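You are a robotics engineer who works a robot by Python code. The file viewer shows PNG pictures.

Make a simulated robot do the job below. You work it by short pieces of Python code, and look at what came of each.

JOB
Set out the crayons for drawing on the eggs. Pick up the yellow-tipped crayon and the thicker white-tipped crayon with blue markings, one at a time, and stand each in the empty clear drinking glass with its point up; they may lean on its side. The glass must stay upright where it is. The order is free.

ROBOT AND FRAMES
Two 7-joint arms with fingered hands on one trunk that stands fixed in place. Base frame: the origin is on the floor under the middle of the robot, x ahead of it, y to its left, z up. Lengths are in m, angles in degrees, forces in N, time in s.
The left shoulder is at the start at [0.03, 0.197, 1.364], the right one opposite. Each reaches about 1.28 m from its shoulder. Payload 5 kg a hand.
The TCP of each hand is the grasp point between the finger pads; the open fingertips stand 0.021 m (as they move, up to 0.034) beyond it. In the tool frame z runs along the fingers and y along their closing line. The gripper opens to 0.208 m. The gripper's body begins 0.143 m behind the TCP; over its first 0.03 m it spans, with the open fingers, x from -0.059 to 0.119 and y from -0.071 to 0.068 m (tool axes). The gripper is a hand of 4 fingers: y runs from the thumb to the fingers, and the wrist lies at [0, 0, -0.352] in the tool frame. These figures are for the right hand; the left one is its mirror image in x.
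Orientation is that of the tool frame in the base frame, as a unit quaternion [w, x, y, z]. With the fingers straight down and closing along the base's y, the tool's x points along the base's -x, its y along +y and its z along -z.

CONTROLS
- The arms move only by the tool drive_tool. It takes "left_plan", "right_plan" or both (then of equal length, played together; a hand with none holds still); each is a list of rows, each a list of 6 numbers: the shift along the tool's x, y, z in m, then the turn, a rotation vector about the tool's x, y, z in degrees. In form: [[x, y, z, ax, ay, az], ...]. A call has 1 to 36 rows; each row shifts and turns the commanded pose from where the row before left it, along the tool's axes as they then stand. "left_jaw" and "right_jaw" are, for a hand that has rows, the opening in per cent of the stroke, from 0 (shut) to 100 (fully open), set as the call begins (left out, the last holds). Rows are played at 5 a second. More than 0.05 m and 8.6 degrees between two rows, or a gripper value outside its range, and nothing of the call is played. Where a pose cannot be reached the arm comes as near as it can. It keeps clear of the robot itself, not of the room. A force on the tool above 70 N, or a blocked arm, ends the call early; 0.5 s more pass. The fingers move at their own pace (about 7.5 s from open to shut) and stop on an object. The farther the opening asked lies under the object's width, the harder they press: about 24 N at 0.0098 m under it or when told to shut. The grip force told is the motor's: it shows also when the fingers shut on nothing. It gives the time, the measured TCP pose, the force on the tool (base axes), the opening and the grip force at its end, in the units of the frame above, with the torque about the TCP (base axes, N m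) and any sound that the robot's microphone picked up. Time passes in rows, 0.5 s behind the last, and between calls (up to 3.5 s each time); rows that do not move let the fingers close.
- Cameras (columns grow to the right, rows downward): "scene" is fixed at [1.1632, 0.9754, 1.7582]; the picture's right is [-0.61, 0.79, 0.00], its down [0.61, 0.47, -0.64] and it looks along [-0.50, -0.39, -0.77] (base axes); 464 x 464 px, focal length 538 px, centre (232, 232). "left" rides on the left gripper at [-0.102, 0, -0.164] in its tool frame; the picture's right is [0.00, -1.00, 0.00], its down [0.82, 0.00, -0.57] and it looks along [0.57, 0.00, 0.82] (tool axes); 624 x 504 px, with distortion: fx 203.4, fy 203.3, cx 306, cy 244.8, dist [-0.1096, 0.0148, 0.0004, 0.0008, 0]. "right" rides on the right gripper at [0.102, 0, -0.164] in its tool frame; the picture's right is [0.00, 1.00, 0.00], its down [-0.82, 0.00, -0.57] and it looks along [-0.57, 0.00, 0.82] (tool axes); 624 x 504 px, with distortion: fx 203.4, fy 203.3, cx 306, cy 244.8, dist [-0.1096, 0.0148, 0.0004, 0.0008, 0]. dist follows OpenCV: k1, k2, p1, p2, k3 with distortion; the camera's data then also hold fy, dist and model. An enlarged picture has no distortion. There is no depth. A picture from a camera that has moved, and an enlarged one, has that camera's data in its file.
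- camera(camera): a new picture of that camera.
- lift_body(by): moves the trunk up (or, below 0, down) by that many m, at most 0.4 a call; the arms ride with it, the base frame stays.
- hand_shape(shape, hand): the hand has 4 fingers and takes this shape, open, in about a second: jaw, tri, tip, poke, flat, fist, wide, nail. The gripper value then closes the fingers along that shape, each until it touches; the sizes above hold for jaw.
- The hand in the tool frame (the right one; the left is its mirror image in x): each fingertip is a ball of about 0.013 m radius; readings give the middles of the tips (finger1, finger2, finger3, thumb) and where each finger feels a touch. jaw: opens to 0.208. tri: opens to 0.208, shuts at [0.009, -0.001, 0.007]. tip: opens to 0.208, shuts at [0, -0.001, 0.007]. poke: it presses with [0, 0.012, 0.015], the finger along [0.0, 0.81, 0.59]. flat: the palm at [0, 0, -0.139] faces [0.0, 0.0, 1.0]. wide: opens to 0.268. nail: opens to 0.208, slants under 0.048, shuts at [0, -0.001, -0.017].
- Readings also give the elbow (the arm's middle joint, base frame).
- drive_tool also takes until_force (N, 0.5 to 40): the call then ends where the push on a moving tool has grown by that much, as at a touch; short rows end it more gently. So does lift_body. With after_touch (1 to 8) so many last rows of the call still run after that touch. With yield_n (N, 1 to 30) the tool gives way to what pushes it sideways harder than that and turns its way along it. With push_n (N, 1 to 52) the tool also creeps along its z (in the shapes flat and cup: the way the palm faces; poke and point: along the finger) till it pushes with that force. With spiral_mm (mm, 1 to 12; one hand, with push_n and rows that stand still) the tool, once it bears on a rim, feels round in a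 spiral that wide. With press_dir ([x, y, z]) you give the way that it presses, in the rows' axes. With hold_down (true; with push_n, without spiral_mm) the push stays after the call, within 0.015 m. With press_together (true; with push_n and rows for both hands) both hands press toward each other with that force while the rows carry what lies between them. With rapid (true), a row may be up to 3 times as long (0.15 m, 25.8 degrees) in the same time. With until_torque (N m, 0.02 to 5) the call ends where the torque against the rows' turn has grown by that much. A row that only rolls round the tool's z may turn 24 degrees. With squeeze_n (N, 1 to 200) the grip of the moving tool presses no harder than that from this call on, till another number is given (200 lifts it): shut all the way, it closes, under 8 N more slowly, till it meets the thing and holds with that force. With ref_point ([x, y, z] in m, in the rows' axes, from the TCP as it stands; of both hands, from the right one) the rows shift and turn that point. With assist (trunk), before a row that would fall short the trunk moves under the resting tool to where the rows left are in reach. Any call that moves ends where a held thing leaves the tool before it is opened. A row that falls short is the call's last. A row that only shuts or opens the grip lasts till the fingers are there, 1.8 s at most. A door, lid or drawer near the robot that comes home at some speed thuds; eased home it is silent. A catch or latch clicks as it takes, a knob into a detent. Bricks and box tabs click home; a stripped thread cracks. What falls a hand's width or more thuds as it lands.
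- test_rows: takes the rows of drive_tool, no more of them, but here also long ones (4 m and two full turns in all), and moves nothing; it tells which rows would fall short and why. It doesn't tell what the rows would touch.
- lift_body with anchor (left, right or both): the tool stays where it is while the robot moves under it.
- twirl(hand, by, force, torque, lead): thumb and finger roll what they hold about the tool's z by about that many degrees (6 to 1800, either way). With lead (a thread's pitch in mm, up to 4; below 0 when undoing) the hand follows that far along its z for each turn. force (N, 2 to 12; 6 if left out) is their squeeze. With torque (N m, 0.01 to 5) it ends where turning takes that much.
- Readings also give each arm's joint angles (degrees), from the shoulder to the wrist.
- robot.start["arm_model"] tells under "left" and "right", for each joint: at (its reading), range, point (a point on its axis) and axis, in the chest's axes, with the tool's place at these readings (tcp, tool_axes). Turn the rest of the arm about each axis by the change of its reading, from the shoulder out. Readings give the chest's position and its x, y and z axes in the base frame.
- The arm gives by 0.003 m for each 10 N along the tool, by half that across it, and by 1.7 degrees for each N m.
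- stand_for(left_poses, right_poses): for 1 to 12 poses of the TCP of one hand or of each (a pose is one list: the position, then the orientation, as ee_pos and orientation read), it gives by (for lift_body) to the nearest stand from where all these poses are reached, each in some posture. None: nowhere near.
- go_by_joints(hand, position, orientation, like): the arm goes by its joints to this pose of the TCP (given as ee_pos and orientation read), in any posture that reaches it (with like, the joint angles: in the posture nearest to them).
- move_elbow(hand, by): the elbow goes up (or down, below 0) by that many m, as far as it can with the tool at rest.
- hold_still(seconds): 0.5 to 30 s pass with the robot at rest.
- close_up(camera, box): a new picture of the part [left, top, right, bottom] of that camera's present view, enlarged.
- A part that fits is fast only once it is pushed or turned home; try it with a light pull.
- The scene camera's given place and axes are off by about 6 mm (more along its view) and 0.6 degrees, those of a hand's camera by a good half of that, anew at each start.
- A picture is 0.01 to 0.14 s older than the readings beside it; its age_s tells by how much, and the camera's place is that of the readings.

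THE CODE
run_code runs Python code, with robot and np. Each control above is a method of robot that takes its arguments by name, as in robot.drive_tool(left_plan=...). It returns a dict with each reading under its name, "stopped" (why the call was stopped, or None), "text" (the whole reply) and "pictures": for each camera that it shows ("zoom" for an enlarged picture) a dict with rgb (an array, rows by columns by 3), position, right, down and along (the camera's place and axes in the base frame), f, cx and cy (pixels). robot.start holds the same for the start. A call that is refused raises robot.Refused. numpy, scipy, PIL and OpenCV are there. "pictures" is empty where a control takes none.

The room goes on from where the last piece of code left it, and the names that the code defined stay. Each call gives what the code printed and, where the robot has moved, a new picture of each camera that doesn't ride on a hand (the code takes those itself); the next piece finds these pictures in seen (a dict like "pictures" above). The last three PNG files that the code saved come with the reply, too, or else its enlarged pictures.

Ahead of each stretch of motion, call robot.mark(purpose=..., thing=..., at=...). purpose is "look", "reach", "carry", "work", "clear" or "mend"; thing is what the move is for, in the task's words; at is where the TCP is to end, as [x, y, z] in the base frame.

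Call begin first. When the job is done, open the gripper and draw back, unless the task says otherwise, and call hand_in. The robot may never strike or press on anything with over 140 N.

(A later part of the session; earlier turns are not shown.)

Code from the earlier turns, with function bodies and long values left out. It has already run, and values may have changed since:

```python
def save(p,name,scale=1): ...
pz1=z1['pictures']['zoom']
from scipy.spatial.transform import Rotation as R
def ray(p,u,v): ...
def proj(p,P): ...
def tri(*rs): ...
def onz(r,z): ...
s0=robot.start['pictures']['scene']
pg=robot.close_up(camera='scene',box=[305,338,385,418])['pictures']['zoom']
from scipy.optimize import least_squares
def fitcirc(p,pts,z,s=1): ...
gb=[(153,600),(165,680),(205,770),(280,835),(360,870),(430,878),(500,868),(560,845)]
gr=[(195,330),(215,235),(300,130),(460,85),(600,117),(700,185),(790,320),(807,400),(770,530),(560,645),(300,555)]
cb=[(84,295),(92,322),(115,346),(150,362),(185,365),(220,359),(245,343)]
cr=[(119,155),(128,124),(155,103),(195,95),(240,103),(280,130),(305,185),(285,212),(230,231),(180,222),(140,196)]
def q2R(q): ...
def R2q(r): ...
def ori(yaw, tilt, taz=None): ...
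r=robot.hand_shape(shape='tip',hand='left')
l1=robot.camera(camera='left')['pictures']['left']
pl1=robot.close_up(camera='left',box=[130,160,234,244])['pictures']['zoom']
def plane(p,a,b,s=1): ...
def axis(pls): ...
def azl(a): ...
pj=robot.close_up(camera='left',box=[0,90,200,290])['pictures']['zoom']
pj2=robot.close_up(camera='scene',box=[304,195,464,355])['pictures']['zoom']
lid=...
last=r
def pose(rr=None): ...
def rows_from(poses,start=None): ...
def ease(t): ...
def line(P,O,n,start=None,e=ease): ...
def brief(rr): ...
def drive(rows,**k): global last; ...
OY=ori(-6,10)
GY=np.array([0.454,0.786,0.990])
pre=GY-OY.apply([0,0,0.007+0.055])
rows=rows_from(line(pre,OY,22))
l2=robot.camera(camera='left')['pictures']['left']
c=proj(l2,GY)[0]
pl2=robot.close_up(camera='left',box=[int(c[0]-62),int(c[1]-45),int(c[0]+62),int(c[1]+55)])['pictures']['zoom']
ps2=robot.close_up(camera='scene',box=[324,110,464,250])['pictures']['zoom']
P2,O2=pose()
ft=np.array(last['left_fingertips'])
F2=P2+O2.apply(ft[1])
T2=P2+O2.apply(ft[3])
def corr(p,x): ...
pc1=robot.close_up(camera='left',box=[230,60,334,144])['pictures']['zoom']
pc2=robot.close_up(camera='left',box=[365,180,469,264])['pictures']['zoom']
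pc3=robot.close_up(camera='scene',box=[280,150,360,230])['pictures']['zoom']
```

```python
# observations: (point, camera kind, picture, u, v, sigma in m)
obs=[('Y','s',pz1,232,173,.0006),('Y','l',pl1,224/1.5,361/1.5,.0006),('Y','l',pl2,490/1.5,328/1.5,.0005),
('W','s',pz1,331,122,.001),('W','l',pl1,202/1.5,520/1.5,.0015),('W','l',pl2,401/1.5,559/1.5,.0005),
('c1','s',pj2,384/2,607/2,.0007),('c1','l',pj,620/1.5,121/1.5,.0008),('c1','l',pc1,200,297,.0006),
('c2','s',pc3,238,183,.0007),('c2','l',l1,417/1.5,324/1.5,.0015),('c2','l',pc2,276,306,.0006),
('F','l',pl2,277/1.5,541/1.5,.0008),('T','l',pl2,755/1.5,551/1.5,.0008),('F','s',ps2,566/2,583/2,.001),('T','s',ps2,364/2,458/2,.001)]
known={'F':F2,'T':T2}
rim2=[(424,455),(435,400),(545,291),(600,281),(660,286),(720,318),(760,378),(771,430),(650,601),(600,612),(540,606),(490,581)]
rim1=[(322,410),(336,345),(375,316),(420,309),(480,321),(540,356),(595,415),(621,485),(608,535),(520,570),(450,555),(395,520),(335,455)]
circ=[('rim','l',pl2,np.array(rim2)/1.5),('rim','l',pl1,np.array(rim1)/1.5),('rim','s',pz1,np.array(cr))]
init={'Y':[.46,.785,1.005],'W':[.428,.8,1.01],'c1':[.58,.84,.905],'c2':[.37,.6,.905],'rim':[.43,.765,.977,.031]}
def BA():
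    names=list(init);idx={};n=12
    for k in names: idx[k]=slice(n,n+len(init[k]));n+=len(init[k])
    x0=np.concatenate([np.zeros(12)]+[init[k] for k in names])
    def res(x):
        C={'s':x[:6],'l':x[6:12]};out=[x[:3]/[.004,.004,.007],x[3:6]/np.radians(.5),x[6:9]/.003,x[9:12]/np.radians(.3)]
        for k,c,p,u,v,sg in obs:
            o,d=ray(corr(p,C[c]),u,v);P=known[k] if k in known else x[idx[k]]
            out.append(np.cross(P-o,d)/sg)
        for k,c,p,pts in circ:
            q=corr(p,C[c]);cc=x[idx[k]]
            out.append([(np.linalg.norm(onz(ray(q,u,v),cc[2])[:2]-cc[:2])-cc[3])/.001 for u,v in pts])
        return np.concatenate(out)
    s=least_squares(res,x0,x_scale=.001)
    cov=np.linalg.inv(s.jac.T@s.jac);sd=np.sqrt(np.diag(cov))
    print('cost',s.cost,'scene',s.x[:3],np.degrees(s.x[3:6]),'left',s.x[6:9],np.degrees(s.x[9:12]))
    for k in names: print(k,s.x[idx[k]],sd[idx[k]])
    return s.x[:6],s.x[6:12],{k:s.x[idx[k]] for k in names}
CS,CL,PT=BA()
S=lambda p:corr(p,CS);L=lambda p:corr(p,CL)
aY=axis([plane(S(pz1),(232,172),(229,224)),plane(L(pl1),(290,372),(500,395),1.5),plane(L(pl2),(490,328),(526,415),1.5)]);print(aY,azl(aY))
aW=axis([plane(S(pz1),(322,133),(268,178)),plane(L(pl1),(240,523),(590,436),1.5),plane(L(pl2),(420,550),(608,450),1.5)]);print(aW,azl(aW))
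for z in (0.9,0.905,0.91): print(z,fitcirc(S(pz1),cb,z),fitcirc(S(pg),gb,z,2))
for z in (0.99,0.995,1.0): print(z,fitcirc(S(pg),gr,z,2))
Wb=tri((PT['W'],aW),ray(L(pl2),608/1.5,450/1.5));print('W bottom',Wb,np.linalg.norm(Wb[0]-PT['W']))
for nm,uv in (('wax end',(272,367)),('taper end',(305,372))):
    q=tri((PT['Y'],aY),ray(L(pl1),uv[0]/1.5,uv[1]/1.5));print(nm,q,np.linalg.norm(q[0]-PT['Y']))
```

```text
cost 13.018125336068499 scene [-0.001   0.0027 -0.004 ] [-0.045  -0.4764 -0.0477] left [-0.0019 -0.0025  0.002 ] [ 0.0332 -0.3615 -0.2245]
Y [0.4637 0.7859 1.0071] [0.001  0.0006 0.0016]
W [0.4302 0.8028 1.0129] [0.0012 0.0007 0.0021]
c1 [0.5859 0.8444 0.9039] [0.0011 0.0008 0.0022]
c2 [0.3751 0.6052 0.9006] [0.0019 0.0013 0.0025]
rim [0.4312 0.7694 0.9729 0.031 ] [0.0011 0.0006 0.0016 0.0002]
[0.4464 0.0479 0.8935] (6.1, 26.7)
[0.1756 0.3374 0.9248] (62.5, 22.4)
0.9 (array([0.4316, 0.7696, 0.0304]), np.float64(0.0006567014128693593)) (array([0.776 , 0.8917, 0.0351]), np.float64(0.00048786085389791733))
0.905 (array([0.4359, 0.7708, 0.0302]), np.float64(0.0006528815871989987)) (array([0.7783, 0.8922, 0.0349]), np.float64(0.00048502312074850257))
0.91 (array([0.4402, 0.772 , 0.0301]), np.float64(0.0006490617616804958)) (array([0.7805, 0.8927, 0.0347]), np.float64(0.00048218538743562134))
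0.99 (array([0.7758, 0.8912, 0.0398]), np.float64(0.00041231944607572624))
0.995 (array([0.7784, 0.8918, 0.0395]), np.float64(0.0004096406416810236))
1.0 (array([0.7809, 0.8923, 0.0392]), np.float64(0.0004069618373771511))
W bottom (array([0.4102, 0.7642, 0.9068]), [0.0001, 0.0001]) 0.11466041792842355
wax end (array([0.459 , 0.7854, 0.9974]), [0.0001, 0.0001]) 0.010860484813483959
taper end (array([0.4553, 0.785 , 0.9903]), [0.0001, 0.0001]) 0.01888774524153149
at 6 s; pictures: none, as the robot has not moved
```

```python
GY=PT['Y']-0.0185*aY;print(GY)
tY=GY-OY.apply([0,0,0.007])
robot.mark(purpose='reach',thing='yellow-tipped crayon',at=tY.tolist())
drive(rows_from(line(tY,OY,10)),left_jaw=13,until_force=3)
l3=robot.camera(camera='left')['pictures']['left']
pl3=robot.close_up(camera='left',box=[258,185,362,269])['pictures']['zoom'];save(pl3,'zl.png',1.5)
ps3=robot.close_up(camera='scene',box=[345,170,425,250])['pictures']['zoom'];save(ps3,'zs.png',2)
print(tY,proj(L(pl3),[PT['Y'],GY,PT['W']])*1.5)
```

```text
[0.4555 0.785  0.9906]
{'stopped': None, 'clock': 9.4, 'left_ee_pos': [0.4553, 0.7866, 0.9984], 'left_orientation': [0.086, 0.053, 0.995, -0.007], 'left_ft_force': [0.4, -0.1, 0.1], 'left_moment': [0.0, 0.0, -0.01], 'left_gripper_width': 0.0259, 'left_gripper_force': 0.1, 'left_shape': 'tip', 'left_fingertips': [[-0.0377, 0.1639, -0.0208], [-0.0003, 0.0266, 0.0079], [0.0364, 0.164, -0.02], [0.0004, -0.0296, 0.0056]], 'left_joint angles': [53.9, 29.5, -4.7, 93.6, 1.4, 35.6, 23.6], 'left_elbow': [0.1883, 0.5422, 1.6589], "left joints allow a turn about the tool's z of": [240.0, -190.0]}
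>> left joints allow a turn about the tool's z of: [240.0, -190.0]
[0.4543 0.7851 0.9975] [[462.2772 410.6673]
 [475.4018 426.116 ]
 [332.8682 741.3384]]
at 9 s; pictures: scene, zl.png, zs.png
```

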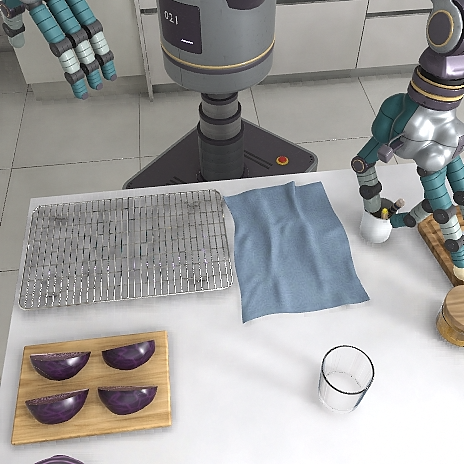

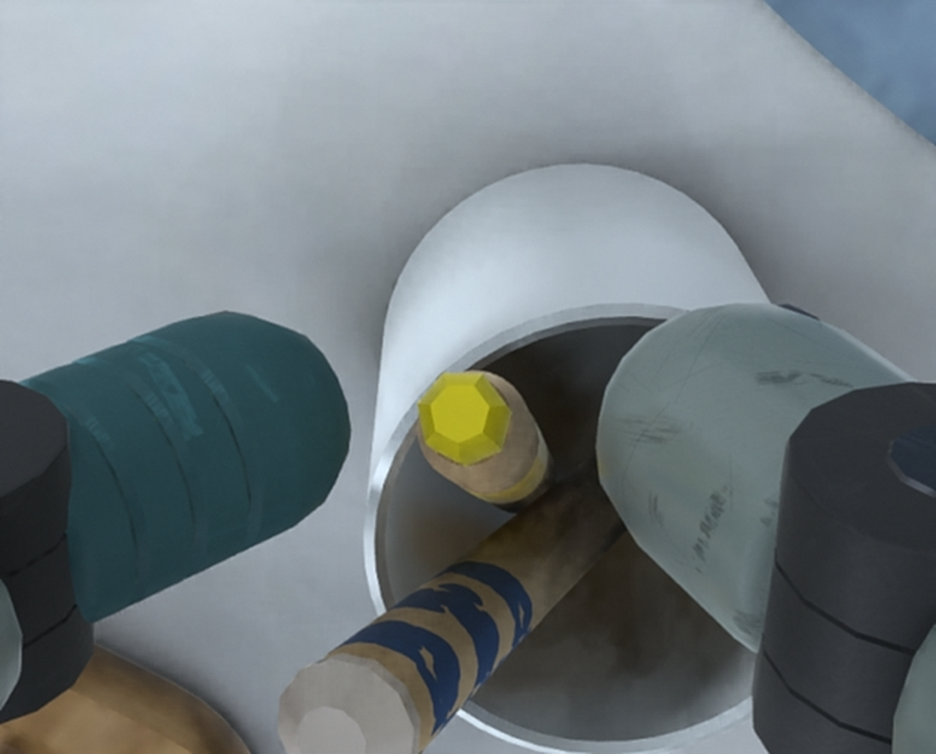

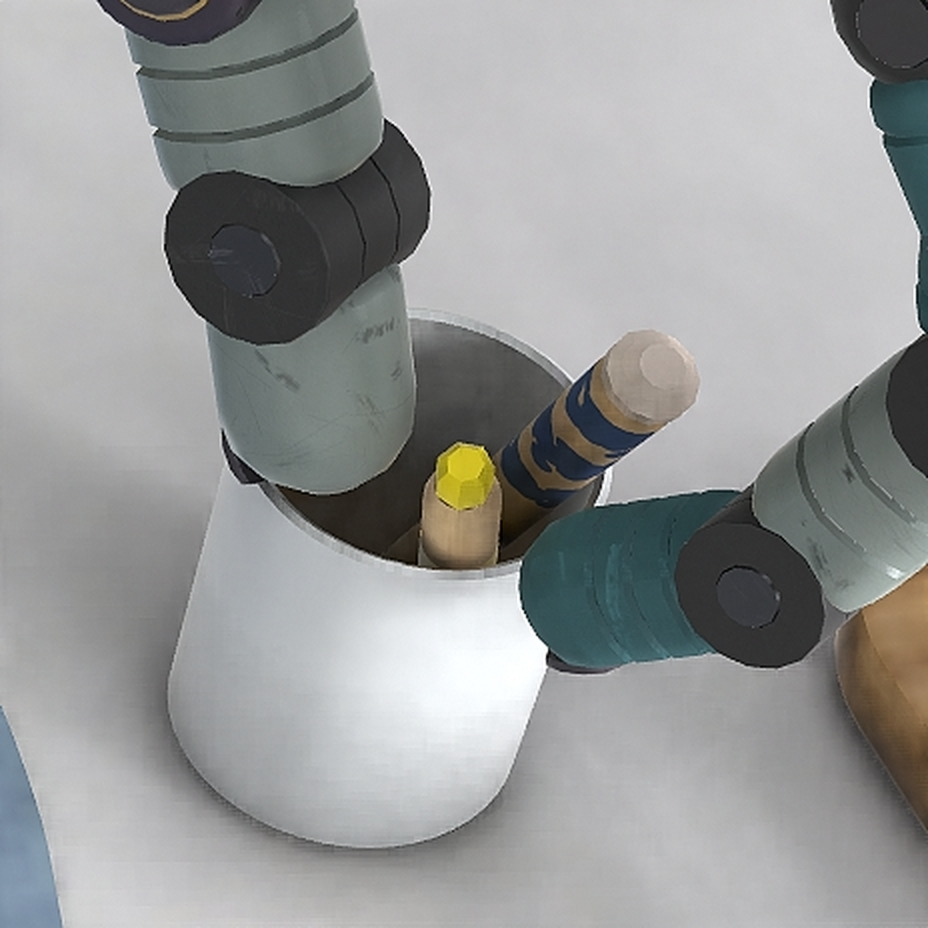

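```python
Z=[0.]*6
drive([Z]*3,left_jaw=0,squeeze_n=8)
def look(lb=[258,185,362,269],sb=[345,170,425,250]):
    a=robot.close_up(camera='left',box=lb)['pictures']['zoom'];save(a,'zl.png',1.5)
    b=robot.close_up(camera='scene',box=sb)['pictures']['zoom'];save(b,'zs.png',2)
    return a,b
pl4,ps4=look()
```

```text
{'stopped': None, 'clock': 11.3, 'left_ee_pos': [0.4553, 0.7865, 0.9985], 'left_orientation': [0.086, 0.053, 0.995, -0.006], 'left_ft_force': [-0.9, -0.5, -0.4], 'left_mean force': [0.08, -0.11, 0.15], 'left_moment': [-0.03, 0.02, -0.03], 'left_gripper_width': 0.0088, 'left_gripper_force': 8.1, 'left_shape': 'tip', 'left_fingertips': [[-0.0367, 0.1345, 0.0004], [0.0004, 0.0165, 0.0071], [0.0373, 0.1352, 0.0011], [-0.0006, -0.0191, 0.0061]], 'left_touch': [None, [-0.0003, 0.0075, 0.0065], None, [0.0001, -0.006, 0.0072]], 'left_joint angles': [54.0, 29.5, -4.7, 93.6, 1.5, 35.5, 23.6], 'left_elbow': [0.1883, 0.5422, 1.6589], "left joints allow a turn about the tool's z of": [240.0, -190.0]}
>> left joints allow a turn about the tool's z of: [240.0, -190.0]
at 11 s; pictures: scene, zl.png, zs.png
```

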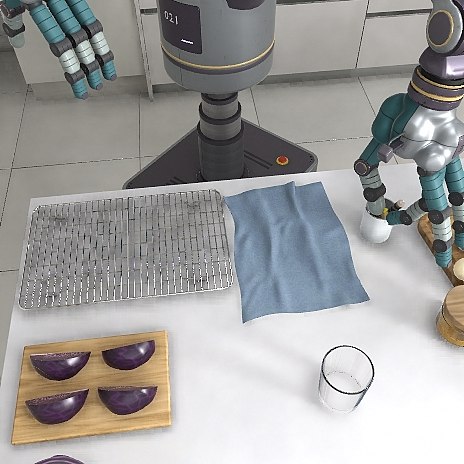

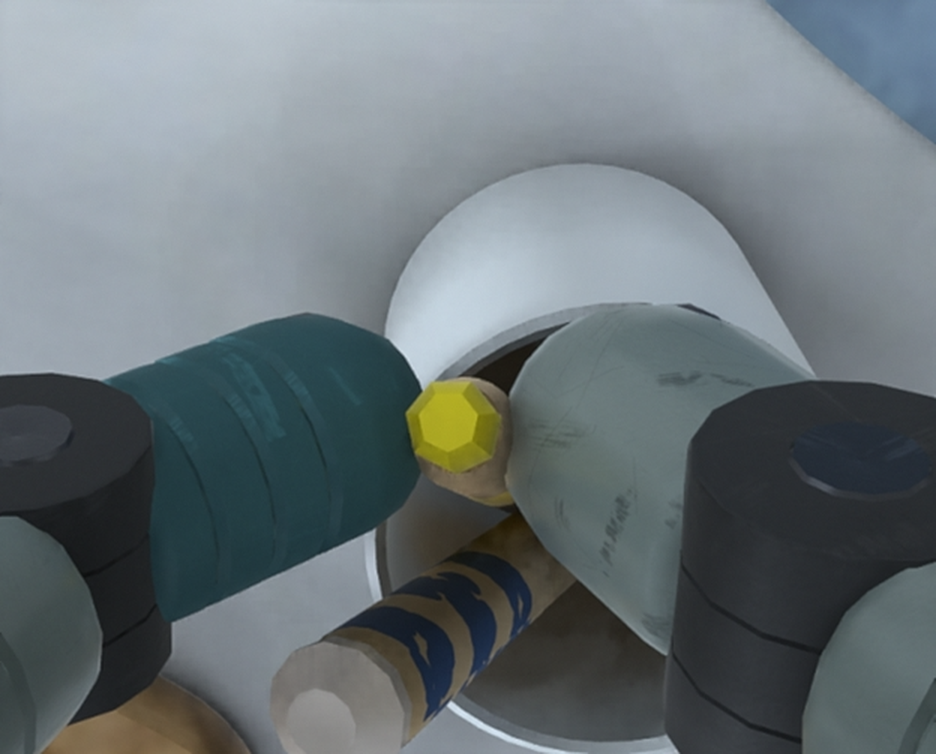

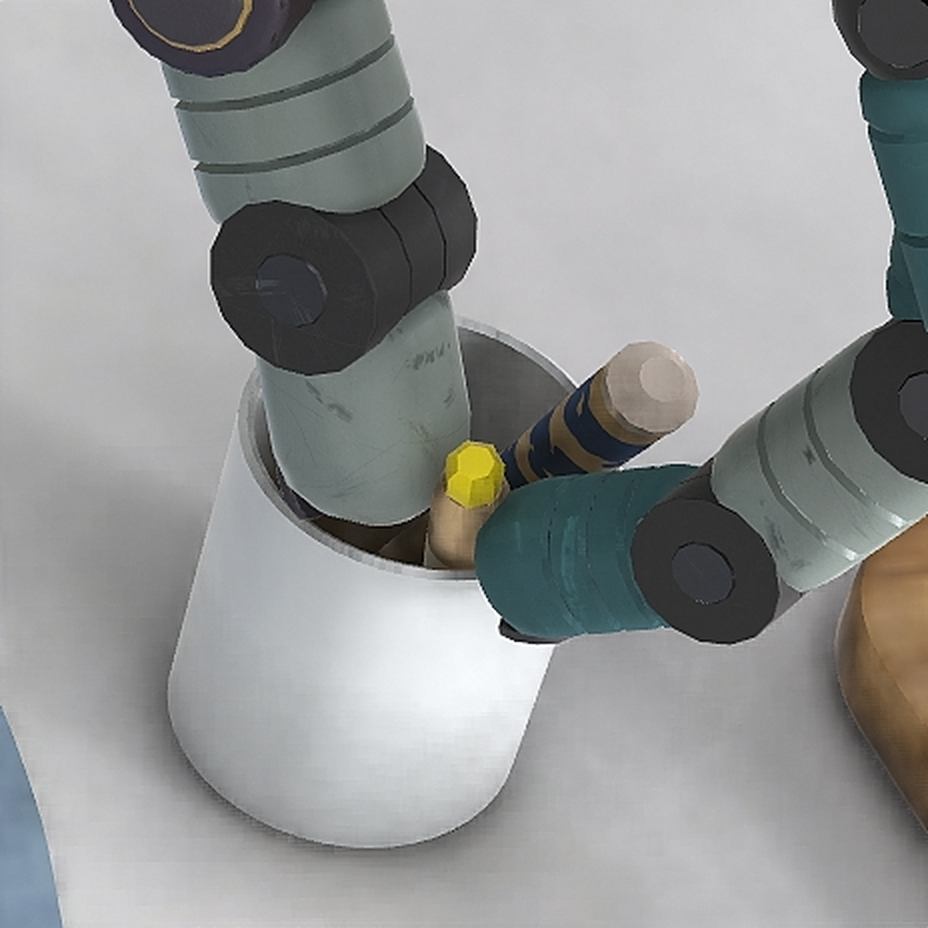

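```python
Pg,Og=pose()
aYt=Og.inv().apply(aY);print(aYt)
d=np.array([0.425,0.05,0.904]);d/=np.linalg.norm(d)
up=Pg+0.125*d
robot.mark(purpose='carry',thing='yellow-tipped crayon',at=[0.78,0.896,1.012])
rows=rows_from(line(up,Og,12))
print(robot.test_rows(left_plan=rows)['text'])
drive(rows)
P,O=pose();c=proj(S(s0),P+O.apply([0,0,.007])-0.04*aY)[0];print(c)
x0=int(min(c[0]-45,374));pl5,ps5=look(sb=[x0,int(c[1]-45),x0+90,int(c[1]-45)+90])
l5=robot.camera(camera='left')['pictures']['left'];save(l5,'l.png',1.5)
```

```text
[-0.5858  0.0926 -0.8052]
every row is in reach
left fingertips at the last pose, as now bent (base frame): [[0.558, 0.922, 1.117], [0.511, 0.809, 1.104], [0.486, 0.93, 1.104], [0.507, 0.773, 1.106]]
{'stopped': None, 'clock': 14.1, 'left_ee_pos': [0.5077, 0.7916, 1.1114], 'left_orientation': [0.086, 0.053, 0.995, -0.006], 'left_ft_force': [-0.2, 0.6, 0.0], 'left_moment': [-0.02, 0.02, -0.02], 'left_gripper_width': 0.0088, 'left_gripper_force': 7.9, 'left_shape': 'tip', 'left_fingertips': [[-0.037, 0.1233, 0.0062], [0.0004, 0.0165, 0.0071], [0.0372, 0.1246, 0.0064], [-0.0006, -0.0191, 0.0061]], 'left_touch': [None, [0.0006, 0.0064, 0.0076], None, [-0.0006, -0.0061, 0.0072]], 'left_joint angles': [47.2, 25.1, -6.6, 85.8, -0.7, 48.1, 30.0], 'left_elbow': [0.192, 0.5102, 1.6907], "left joints allow a turn about the tool's z of": [240.0, -180.0]}
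>> left joints allow a turn about the tool's z of: [240.0, -180.0]
[386.9625 196.5256]
at 14 s; pictures: scene, zl.png, zs.png, l.png
```

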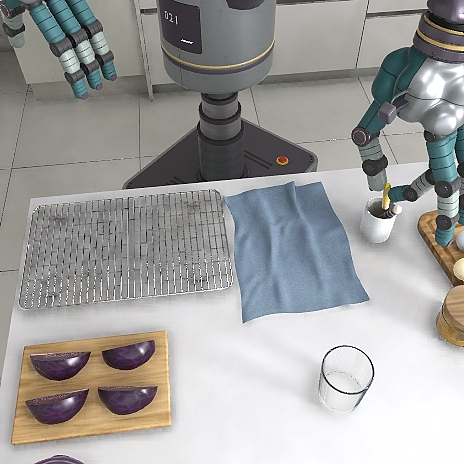

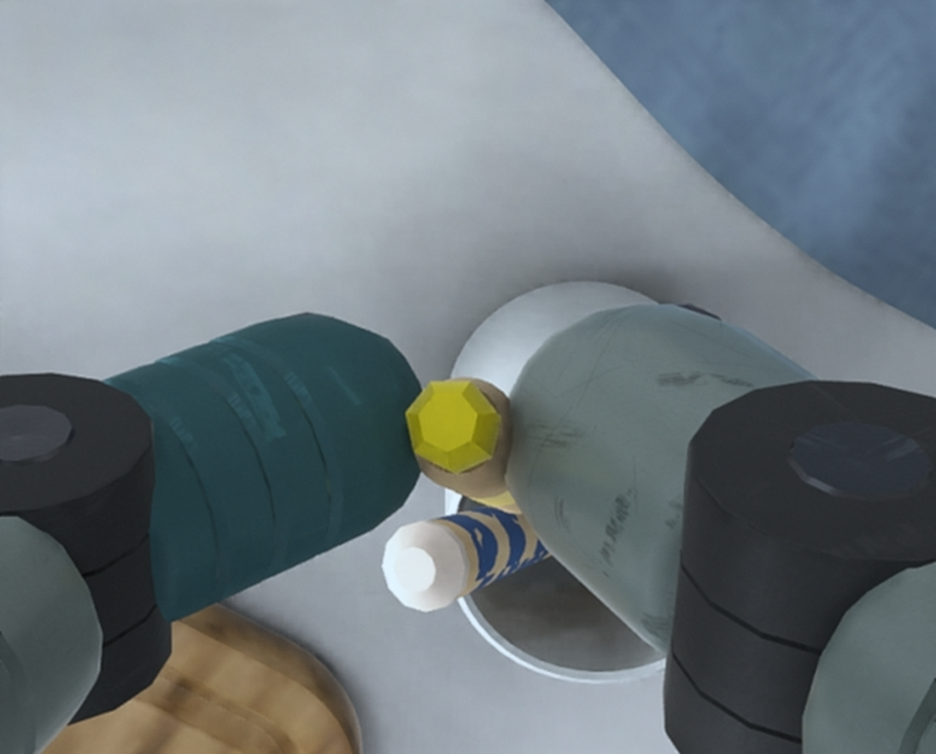

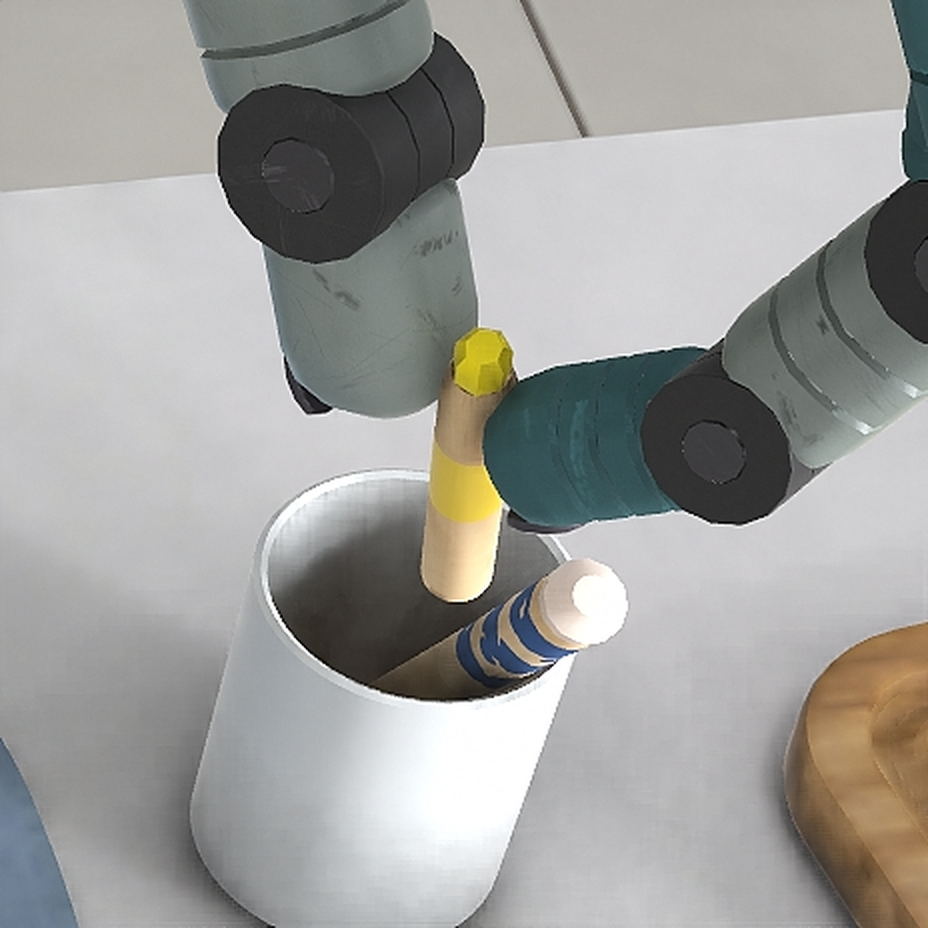

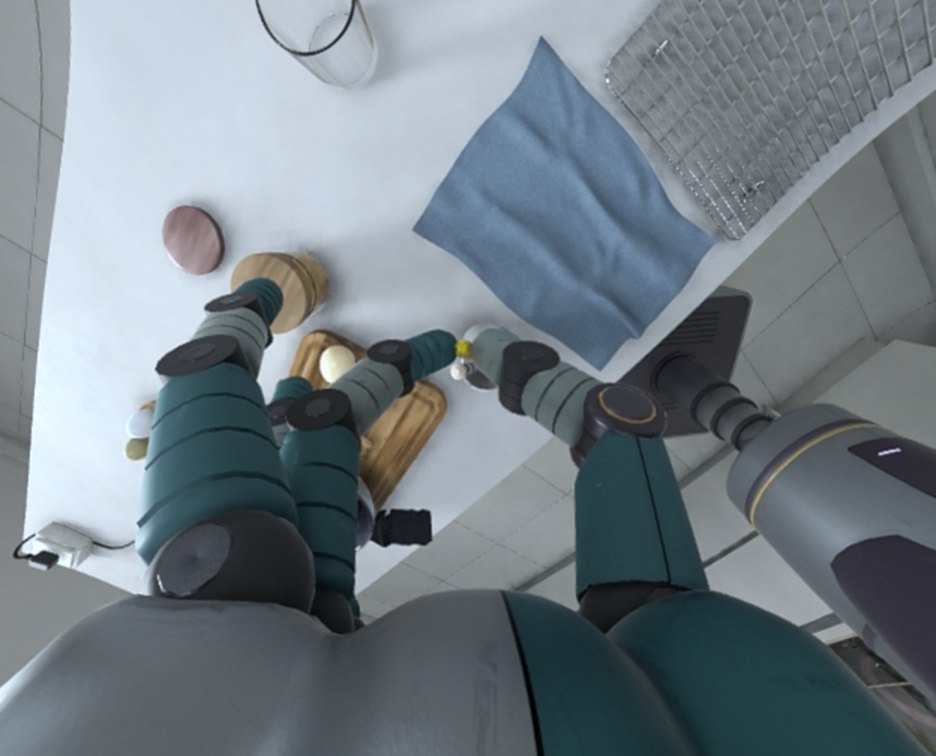

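```python
P5,O5=pose()
tipY=tri(ray(L(pl5),452/1.5,424/1.5),ray(S(ps5),484/2,345/2));print(tipY,O5.inv().apply(tipY[0]-P5))
g5=P5+O5.apply([0,0.0005,0.007])
# bottom: on the scene ray, 0.0945 from the grasp
o,dd=ray(S(ps5),458/2,572/2)
ts=np.linspace(0.9,1.15,2501);Q=o+ts[:,None]*dd;dist=np.linalg.norm(Q-g5,axis=1)
for Lb in (0.088,0.0945,0.10):
    m=(Q[:,2]<g5[2]);B=Q[m][np.argmin(abs(dist[m]-Lb))];print(Lb,B,O5.inv().apply((g5-B)/Lb),proj(L(pl5),B)*1.5)
B=Q[m][np.argmin(abs(dist[m]-0.0945))];aYt=O5.inv().apply((g5-B)/np.linalg.norm(g5-B))
def lean(az,l): az,l=np.radians([az,l]);return np.array([np.cos(az)*np.sin(l),np.sin(az)*np.sin(l),np.cos(l)])
def align(O,at,a):
    c=O.apply(at);v=np.cross(c,a);return R.from_rotvec(v/np.linalg.norm(v)*np.arctan2(np.linalg.norm(v),c@a))*O
GC=np.array([0.776,0.8915,0.])
aD=lean(35,6);OP=align(ori(30,30),aYt,aD);print(OP.apply([0,0,1]),OP.apply([0,1,0]))
u=np.array([np.cos(np.radians(35)),np.sin(np.radians(35)),0])
gP=GC+0.013*u+[0,0,1.115]
tP=gP-OP.apply([0,0,.007])
rows=rows_from(line(tP,OP,20))
print(robot.test_rows(left_plan=rows+rows_from([(tP-[0,0,.11],OP)],(tP,OP)))['text'])
```

```text
(array([0.5167, 0.7916, 1.1207]), [0.0007, 0.0007]) [-0.0105  0.0009 -0.0077]
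0.088 [0.4722 0.7872 1.0247] [-0.5594  0.0953 -0.8231] [[499.0176 464.8312]]
0.0945 [0.4675 0.7859 1.0198] [-0.5768  0.1073 -0.8098] [[508.3847 478.8545]]
0.1 [0.4636 0.7849 1.0156] [-0.5894  0.1161 -0.7996] [[515.9484 490.1779]]
[ 0.3868  0.3154 -0.8666] [-0.4883  0.8672  0.0977]
every row is in reach
left fingertips at the last pose, as now bent (base frame): [[0.755, 1.021, 1.037], [0.779, 0.915, 1.007], [0.697, 0.993, 1.001], [0.796, 0.883, 1.005]]
at 14 s; pictures: scene
```

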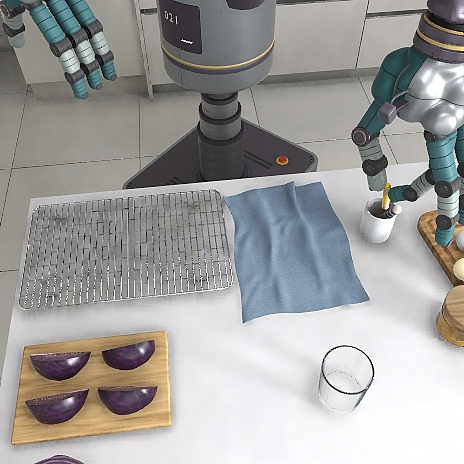

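```python
robot.mark(purpose='carry',thing='yellow-tipped crayon',at=tP.tolist())
drive(rows)
P6,O6=pose();print(P6-tP)
pl6,ps6=look(lb=[238,172,382,288],sb=[290,295,420,425])
l6=robot.camera(camera='left')['pictures']['left'];save(l6,'l.png',1.5)
```

```text
{'stopped': None, 'clock': 18.6, 'left_ee_pos': [0.7852, 0.8977, 1.1233], 'left_orientation': [0.234, -0.232, 0.938, 0.107], 'left_ft_force': [1.0, 0.2, 0.1], 'left_moment': [-0.06, 0.04, 0.03], 'left_gripper_width': 0.0088, 'left_gripper_force': 7.9, 'left_shape': 'tip', 'left_fingertips': [[-0.037, 0.1233, 0.0062], [0.0004, 0.0165, 0.0071], [0.0372, 0.1246, 0.0064], [-0.0006, -0.0191, 0.0061]], 'left_touch': [None, [0.0, 0.0064, 0.0073], None, [-0.0001, -0.0063, 0.0076]], 'left_joint angles': [32.2, 45.5, -18.0, 56.7, 1.8, 35.1, 72.5], 'left_elbow': [0.3368, 0.4973, 1.583], "left joints allow a turn about the tool's z of": [270.0, -120.0]}
>> left joints allow a turn about the tool's z of: [270.0, -120.0]
[0.0013 0.001  0.0022]
at 19 s; pictures: scene, zl.png, zs.png, l.png
```

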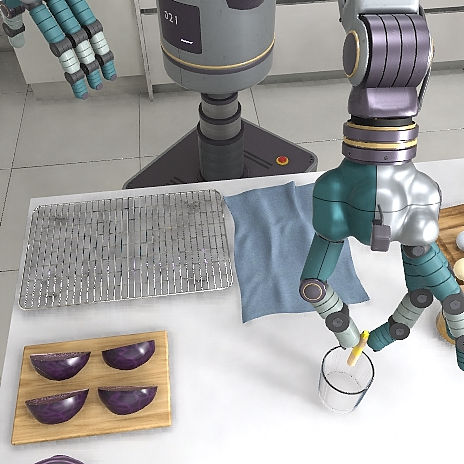

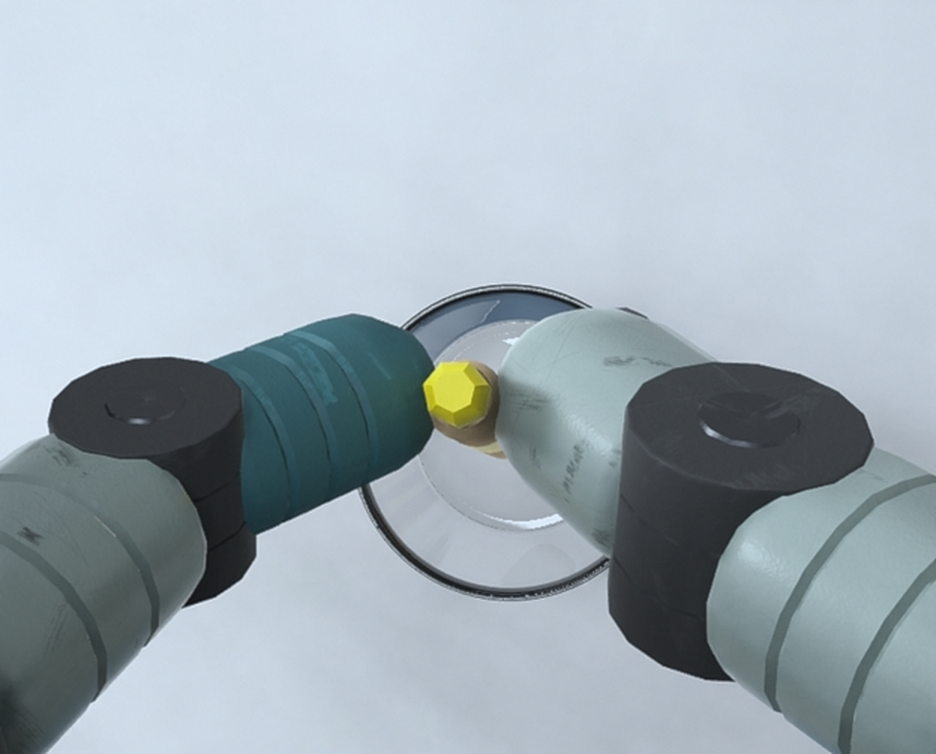

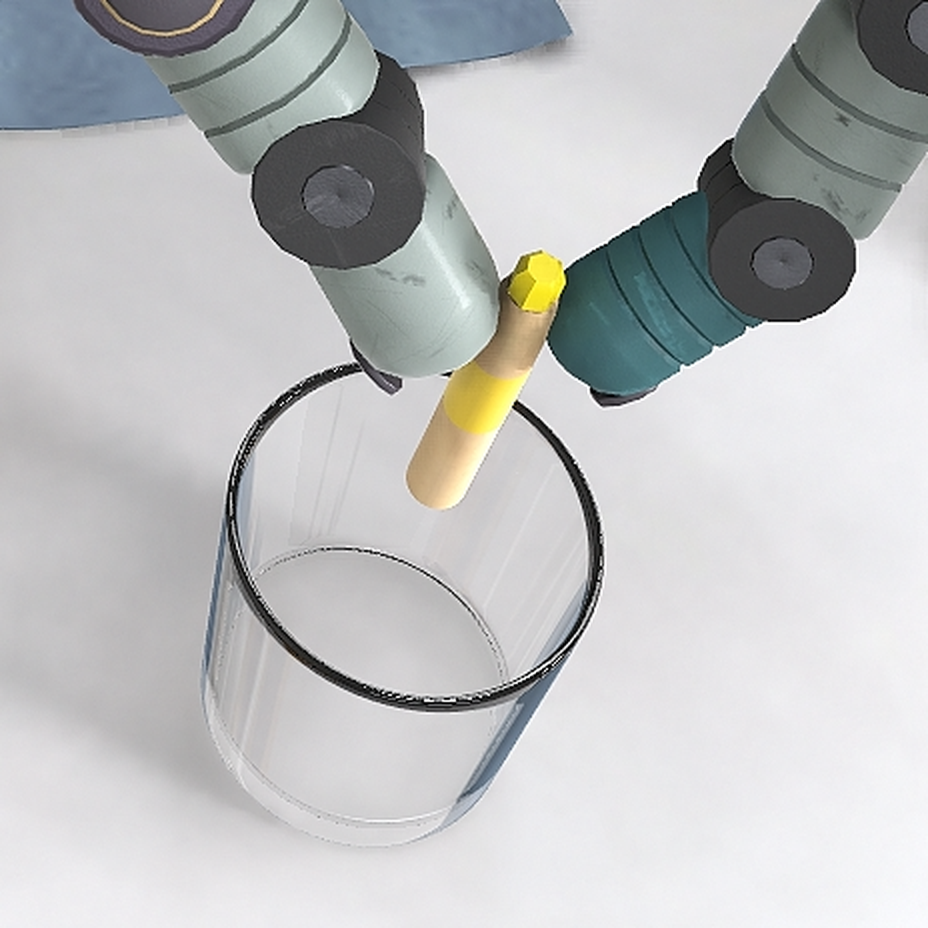

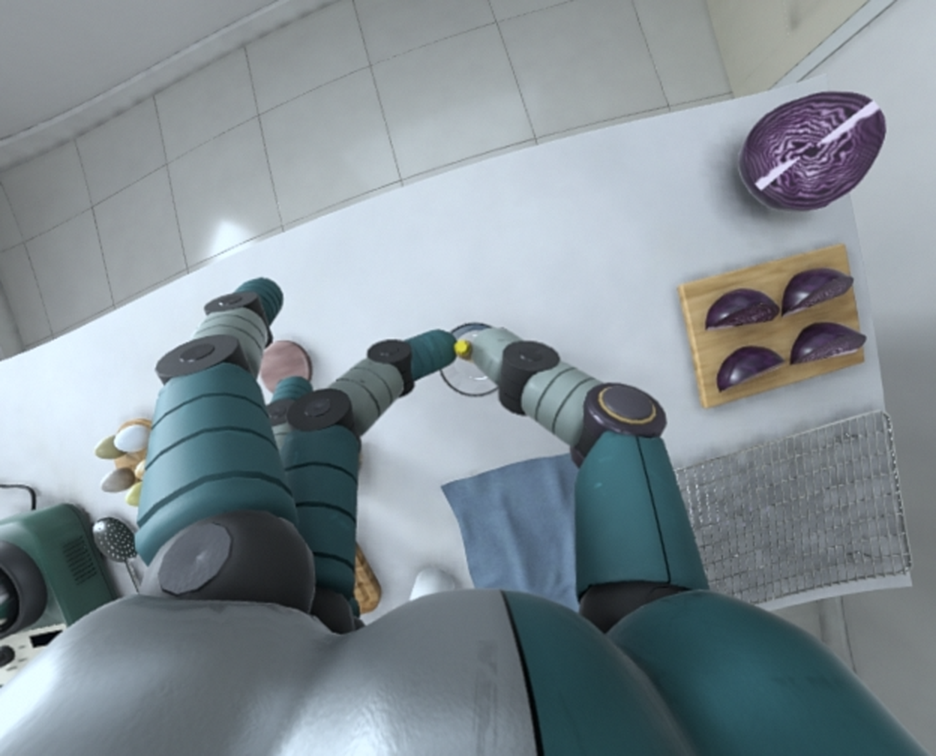

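```python
gr6=[(402,327),(450,296),(510,284),(560,291),(590,306),(360,490),(380,535),(430,580),(515,601),(570,592),(606,572)]
for z in (0.985,0.99,0.995): print(z,fitcirc(L(pl6),gr6,z,1.5),fitcirc(S(pg),gr,z,2))
t6=tri(ray(L(pl6),456/1.5,393/1.5),ray(S(ps6),543/2,267/2));print(t6,O6.inv().apply(t6[0]-P6))
# foot in tool frame from two scene views
def rt(r,P,O): return O.inv().apply(r[0]-P),O.inv().apply(r[1])
bt=tri(rt(ray(S(ps5),458/2,570/2),P5,O5),rt(ray(S(ps6),436/2,482/2),P6,O6));print('foot',bt,np.linalg.norm(bt[0]-[0,0,.007]))
tt=tri(rt(ray(S(ps5),484/2,345/2),P5,O5),rt(ray(S(ps6),543/2,267/2),P6,O6));print('tip',tt,np.linalg.norm(bt[0]-tt[0]))
print('foot world',P6+O6.apply(bt[0]))
fl=[(245,437),(300,400),(380,390),(470,410),(560,463),(620,535),(648,605),(600,770),(520,822),(430,835),(330,812),(240,745),(185,650)]
for z in (0.905,0.91,0.915): print(z,fitcirc(S(pg),fl,z,2))
```

```text
0.985 (array([0.7744, 0.8925, 0.0409]), np.float64(0.00033576528451838283)) (array([0.7733, 0.8906, 0.04  ]), np.float64(0.0004149982504740232))
0.99 (array([0.7748, 0.8925, 0.0403]), np.float64(0.00033065965647677276)) (array([0.7758, 0.8912, 0.0398]), np.float64(0.00041231944607572624))
0.995 (array([0.7752, 0.8925, 0.0396]), np.float64(0.0003255540284885436)) (array([0.7784, 0.8918, 0.0395]), np.float64(0.0004096406416810236))
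(array([0.7895, 0.901 , 1.1336]), [0.001, 0.001]) [-0.0097  0.0017 -0.0062]
foot (array([ 0.0575, -0.0108,  0.086 ]), [0.0004, 0.0004]) 0.09830304168064267
tip (array([-0.0079,  0.0008, -0.0058]), [0.0004, 0.0004]) 0.11332099221010755
foot world [0.7789 0.8928 1.0196]
0.905 (array([0.7735, 0.8911, 0.0333]), np.float64(0.0006771409676786869))
0.91 (array([0.7758, 0.8917, 0.0331]), np.float64(0.0006731792070101897))
0.915 (array([0.7781, 0.8922, 0.0329]), np.float64(0.0006692174462231137))
at 19 s; pictures: none, as the robot has not moved
```

```python
GC=np.array([0.7753,0.892,0.])
gP=GC+0.014*u+[0,0,1.0045]
tP2=gP-O6.apply([0,0,.007])
robot.mark(purpose='carry',thing='yellow-tipped crayon',at=tP2.tolist())
e2=lambda t:1-(1-ease(t))**1.25
drive(rows_from(line(tP2,O6,18,e=e2)),until_force=2)
P7,O7=pose();print(P7-tP2,P7+O7.apply([0,0,.007]))
pl7,ps7=look(lb=[238,172,382,288],sb=[295,320,395,420])
print(proj(S(ps7),P7+O7.apply(bt[0]))*2)
```

```text
{'stopped': "stopped in row 18 (left hand): the force on the tool changed by as much as was asked; the commanded pose now lies on the row's line, as far along as the tool got", 'clock': 24.2, 'left_ee_pos': [0.7838, 0.8982, 1.0115], 'left_orientation': [0.234, -0.231, 0.938, 0.107], 'left_ft_force': [0.2, -0.3, 0.5], 'left_moment': [-0.01, 0.0, 0.0], 'left_gripper_width': 0.0088, 'left_gripper_force': 8.0, 'left_shape': 'tip', 'left_fingertips': [[-0.037, 0.1233, 0.0062], [0.0004, 0.0165, 0.0071], [0.0372, 0.1246, 0.0064], [-0.0006, -0.0191, 0.0061]], 'left_touch': [None, [0.0, 0.007, 0.0068], None, [0.0003, -0.0065, 0.0074]], 'left_joint angles': [35.0, 52.3, -16.7, 57.6, 3.5, 27.1, 70.9], 'left_elbow': [0.3527, 0.5114, 1.525], "left joints allow a turn about the tool's z of": [280.0, -120.0]}
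>> left joints allow a turn about the tool's z of: [280.0, -120.0]
>> stopped in row 18 (left hand): the force on the tool changed by as much as was asked; the commanded pose now lies on the row's line, as far along as the tool got
[-0.0002  0.0003  0.0009] [0.7865 0.9004 1.0054]
[[423.0386 671.2895]]
at 24 s; pictures: scene, zl.png, zs.png
```

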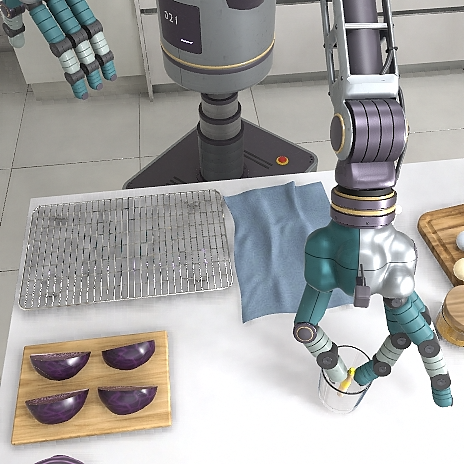

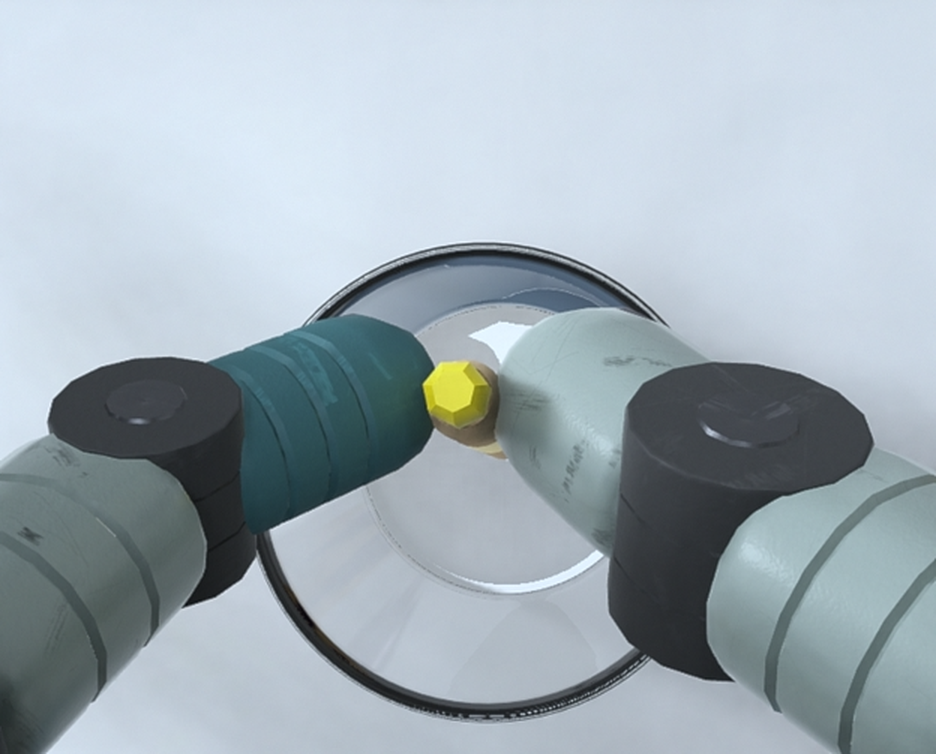

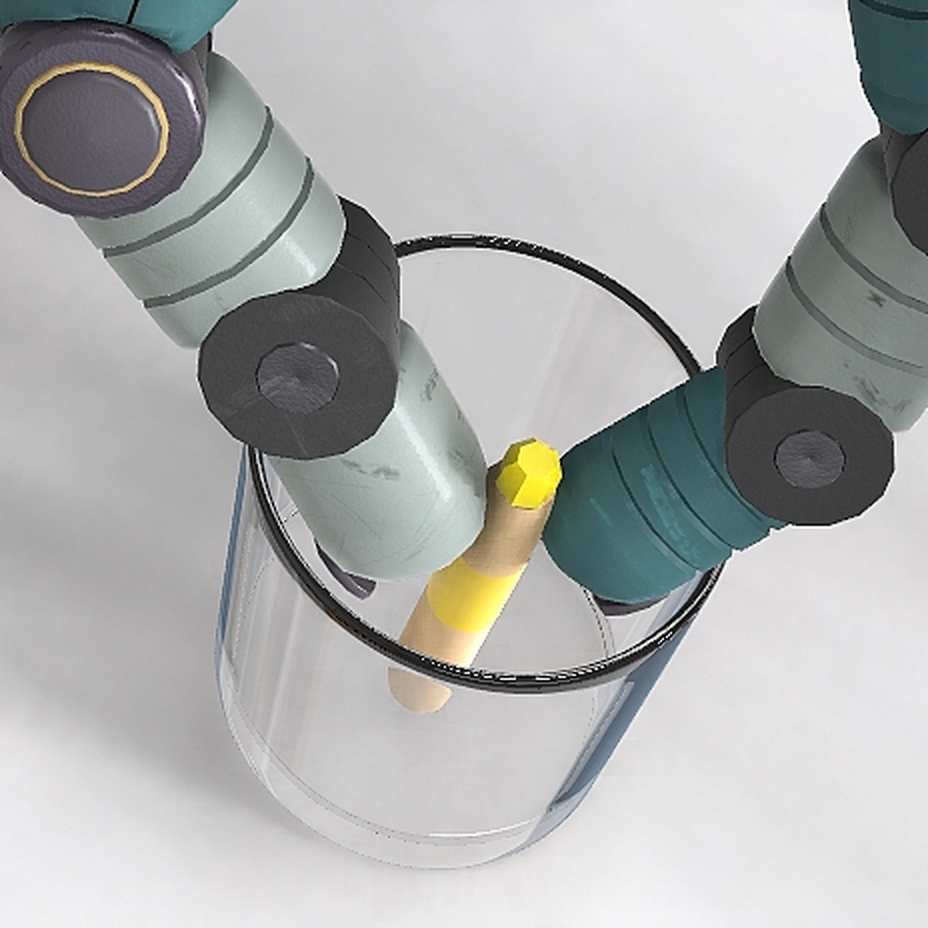

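```python
foot=P7+O7.apply([0,0,.007])-0.0955*O7.apply(aYt)
ax=np.array([-u[1],u[0],0]);piv=foot+0.006*u
ps=[]
for i in (0.25,0.7,1):
    Q=R.from_rotvec(ax*np.radians(3.5*i));ps.append((piv+Q.apply(P7-piv)+[0,0,0.0008*i],Q*O7))
rows=rows_from(ps)
print(robot.test_rows(left_plan=rows)['text'])
robot.mark(purpose='carry',thing='yellow-tipped crayon',at=ps[-1][0].tolist())
drive(rows,until_force=4)
P,O=pose()
upP=P+np.array([0,0,0.075])-0.015*u
robot.mark(purpose='clear',thing='yellow-tipped crayon',at=upP.tolist())
drive([Z]*4+rows_from(line(upP,O,8)),left_jaw=12)
pl8,ps8=look(lb=[238,172,382,288],sb=[300,325,400,425])
pw=robot.close_up(camera='scene',box=[345,175,425,255])['pictures']['zoom'];save(pw,'w.png',2)
```

```text
every row is in reach
left fingertips at the last pose, as now bent (base frame): [[0.76, 1.026, 1.034], [0.783, 0.919, 1.006], [0.7, 0.997, 1.001], [0.8, 0.887, 1.005]]
{'stopped': None, 'clock': 25.4, 'left_ee_pos': [0.7875, 0.9013, 1.0126], 'left_orientation': [0.207, -0.236, 0.944, 0.099], 'left_ft_force': [-0.5, -0.2, 1.0], 'left_moment': [-0.03, 0.0, 0.05], 'left_gripper_width': 0.0088, 'left_gripper_force': 7.9, 'left_shape': 'tip', 'left_fingertips': [[-0.037, 0.1233, 0.0062], [0.0004, 0.0165, 0.0071], [0.0372, 0.1246, 0.0064], [-0.0002, -0.0181, 0.0065]], 'left_touch': [None, [-0.0001, 0.0065, 0.0069], None, [-0.0013, -0.0081, 0.0104]], 'left_joint angles': [35.1, 55.3, -17.7, 49.7, 3.3, 35.4, 72.2], 'left_elbow': [0.3637, 0.5114, 1.503], "left joints allow a turn about the tool's z of": [270.0, -120.0]}
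>> left joints allow a turn about the tool's z of: [270.0, -120.0]
{'stopped': None, 'clock': 29.1, 'left_ee_pos': [0.7759, 0.8934, 1.0874], 'left_orientation': [0.207, -0.236, 0.944, 0.1], 'left_ft_force': [-0.7, -0.2, -0.9], 'left_moment': [0.04, -0.04, 0.01], 'left_gripper_width': 0.0251, 'left_gripper_force': 0.0, 'left_shape': 'tip', 'left_fingertips': [[-0.0374, 0.1649, -0.0192], [0.0, 0.0246, 0.0085], [0.0369, 0.1643, -0.0202], [-0.0002, -0.0273, 0.0066]], 'left_joint angles': [32.5, 48.5, -19.1, 54.3, 2.7, 37.9, 72.5], 'left_elbow': [0.3472, 0.501, 1.5573], "left joints allow a turn about the tool's z of": [270.0, -120.0]}
>> left joints allow a turn about the tool's z of: [270.0, -120.0]
at 29 s; pictures: scene, zl.png, zs.png, w.png
```

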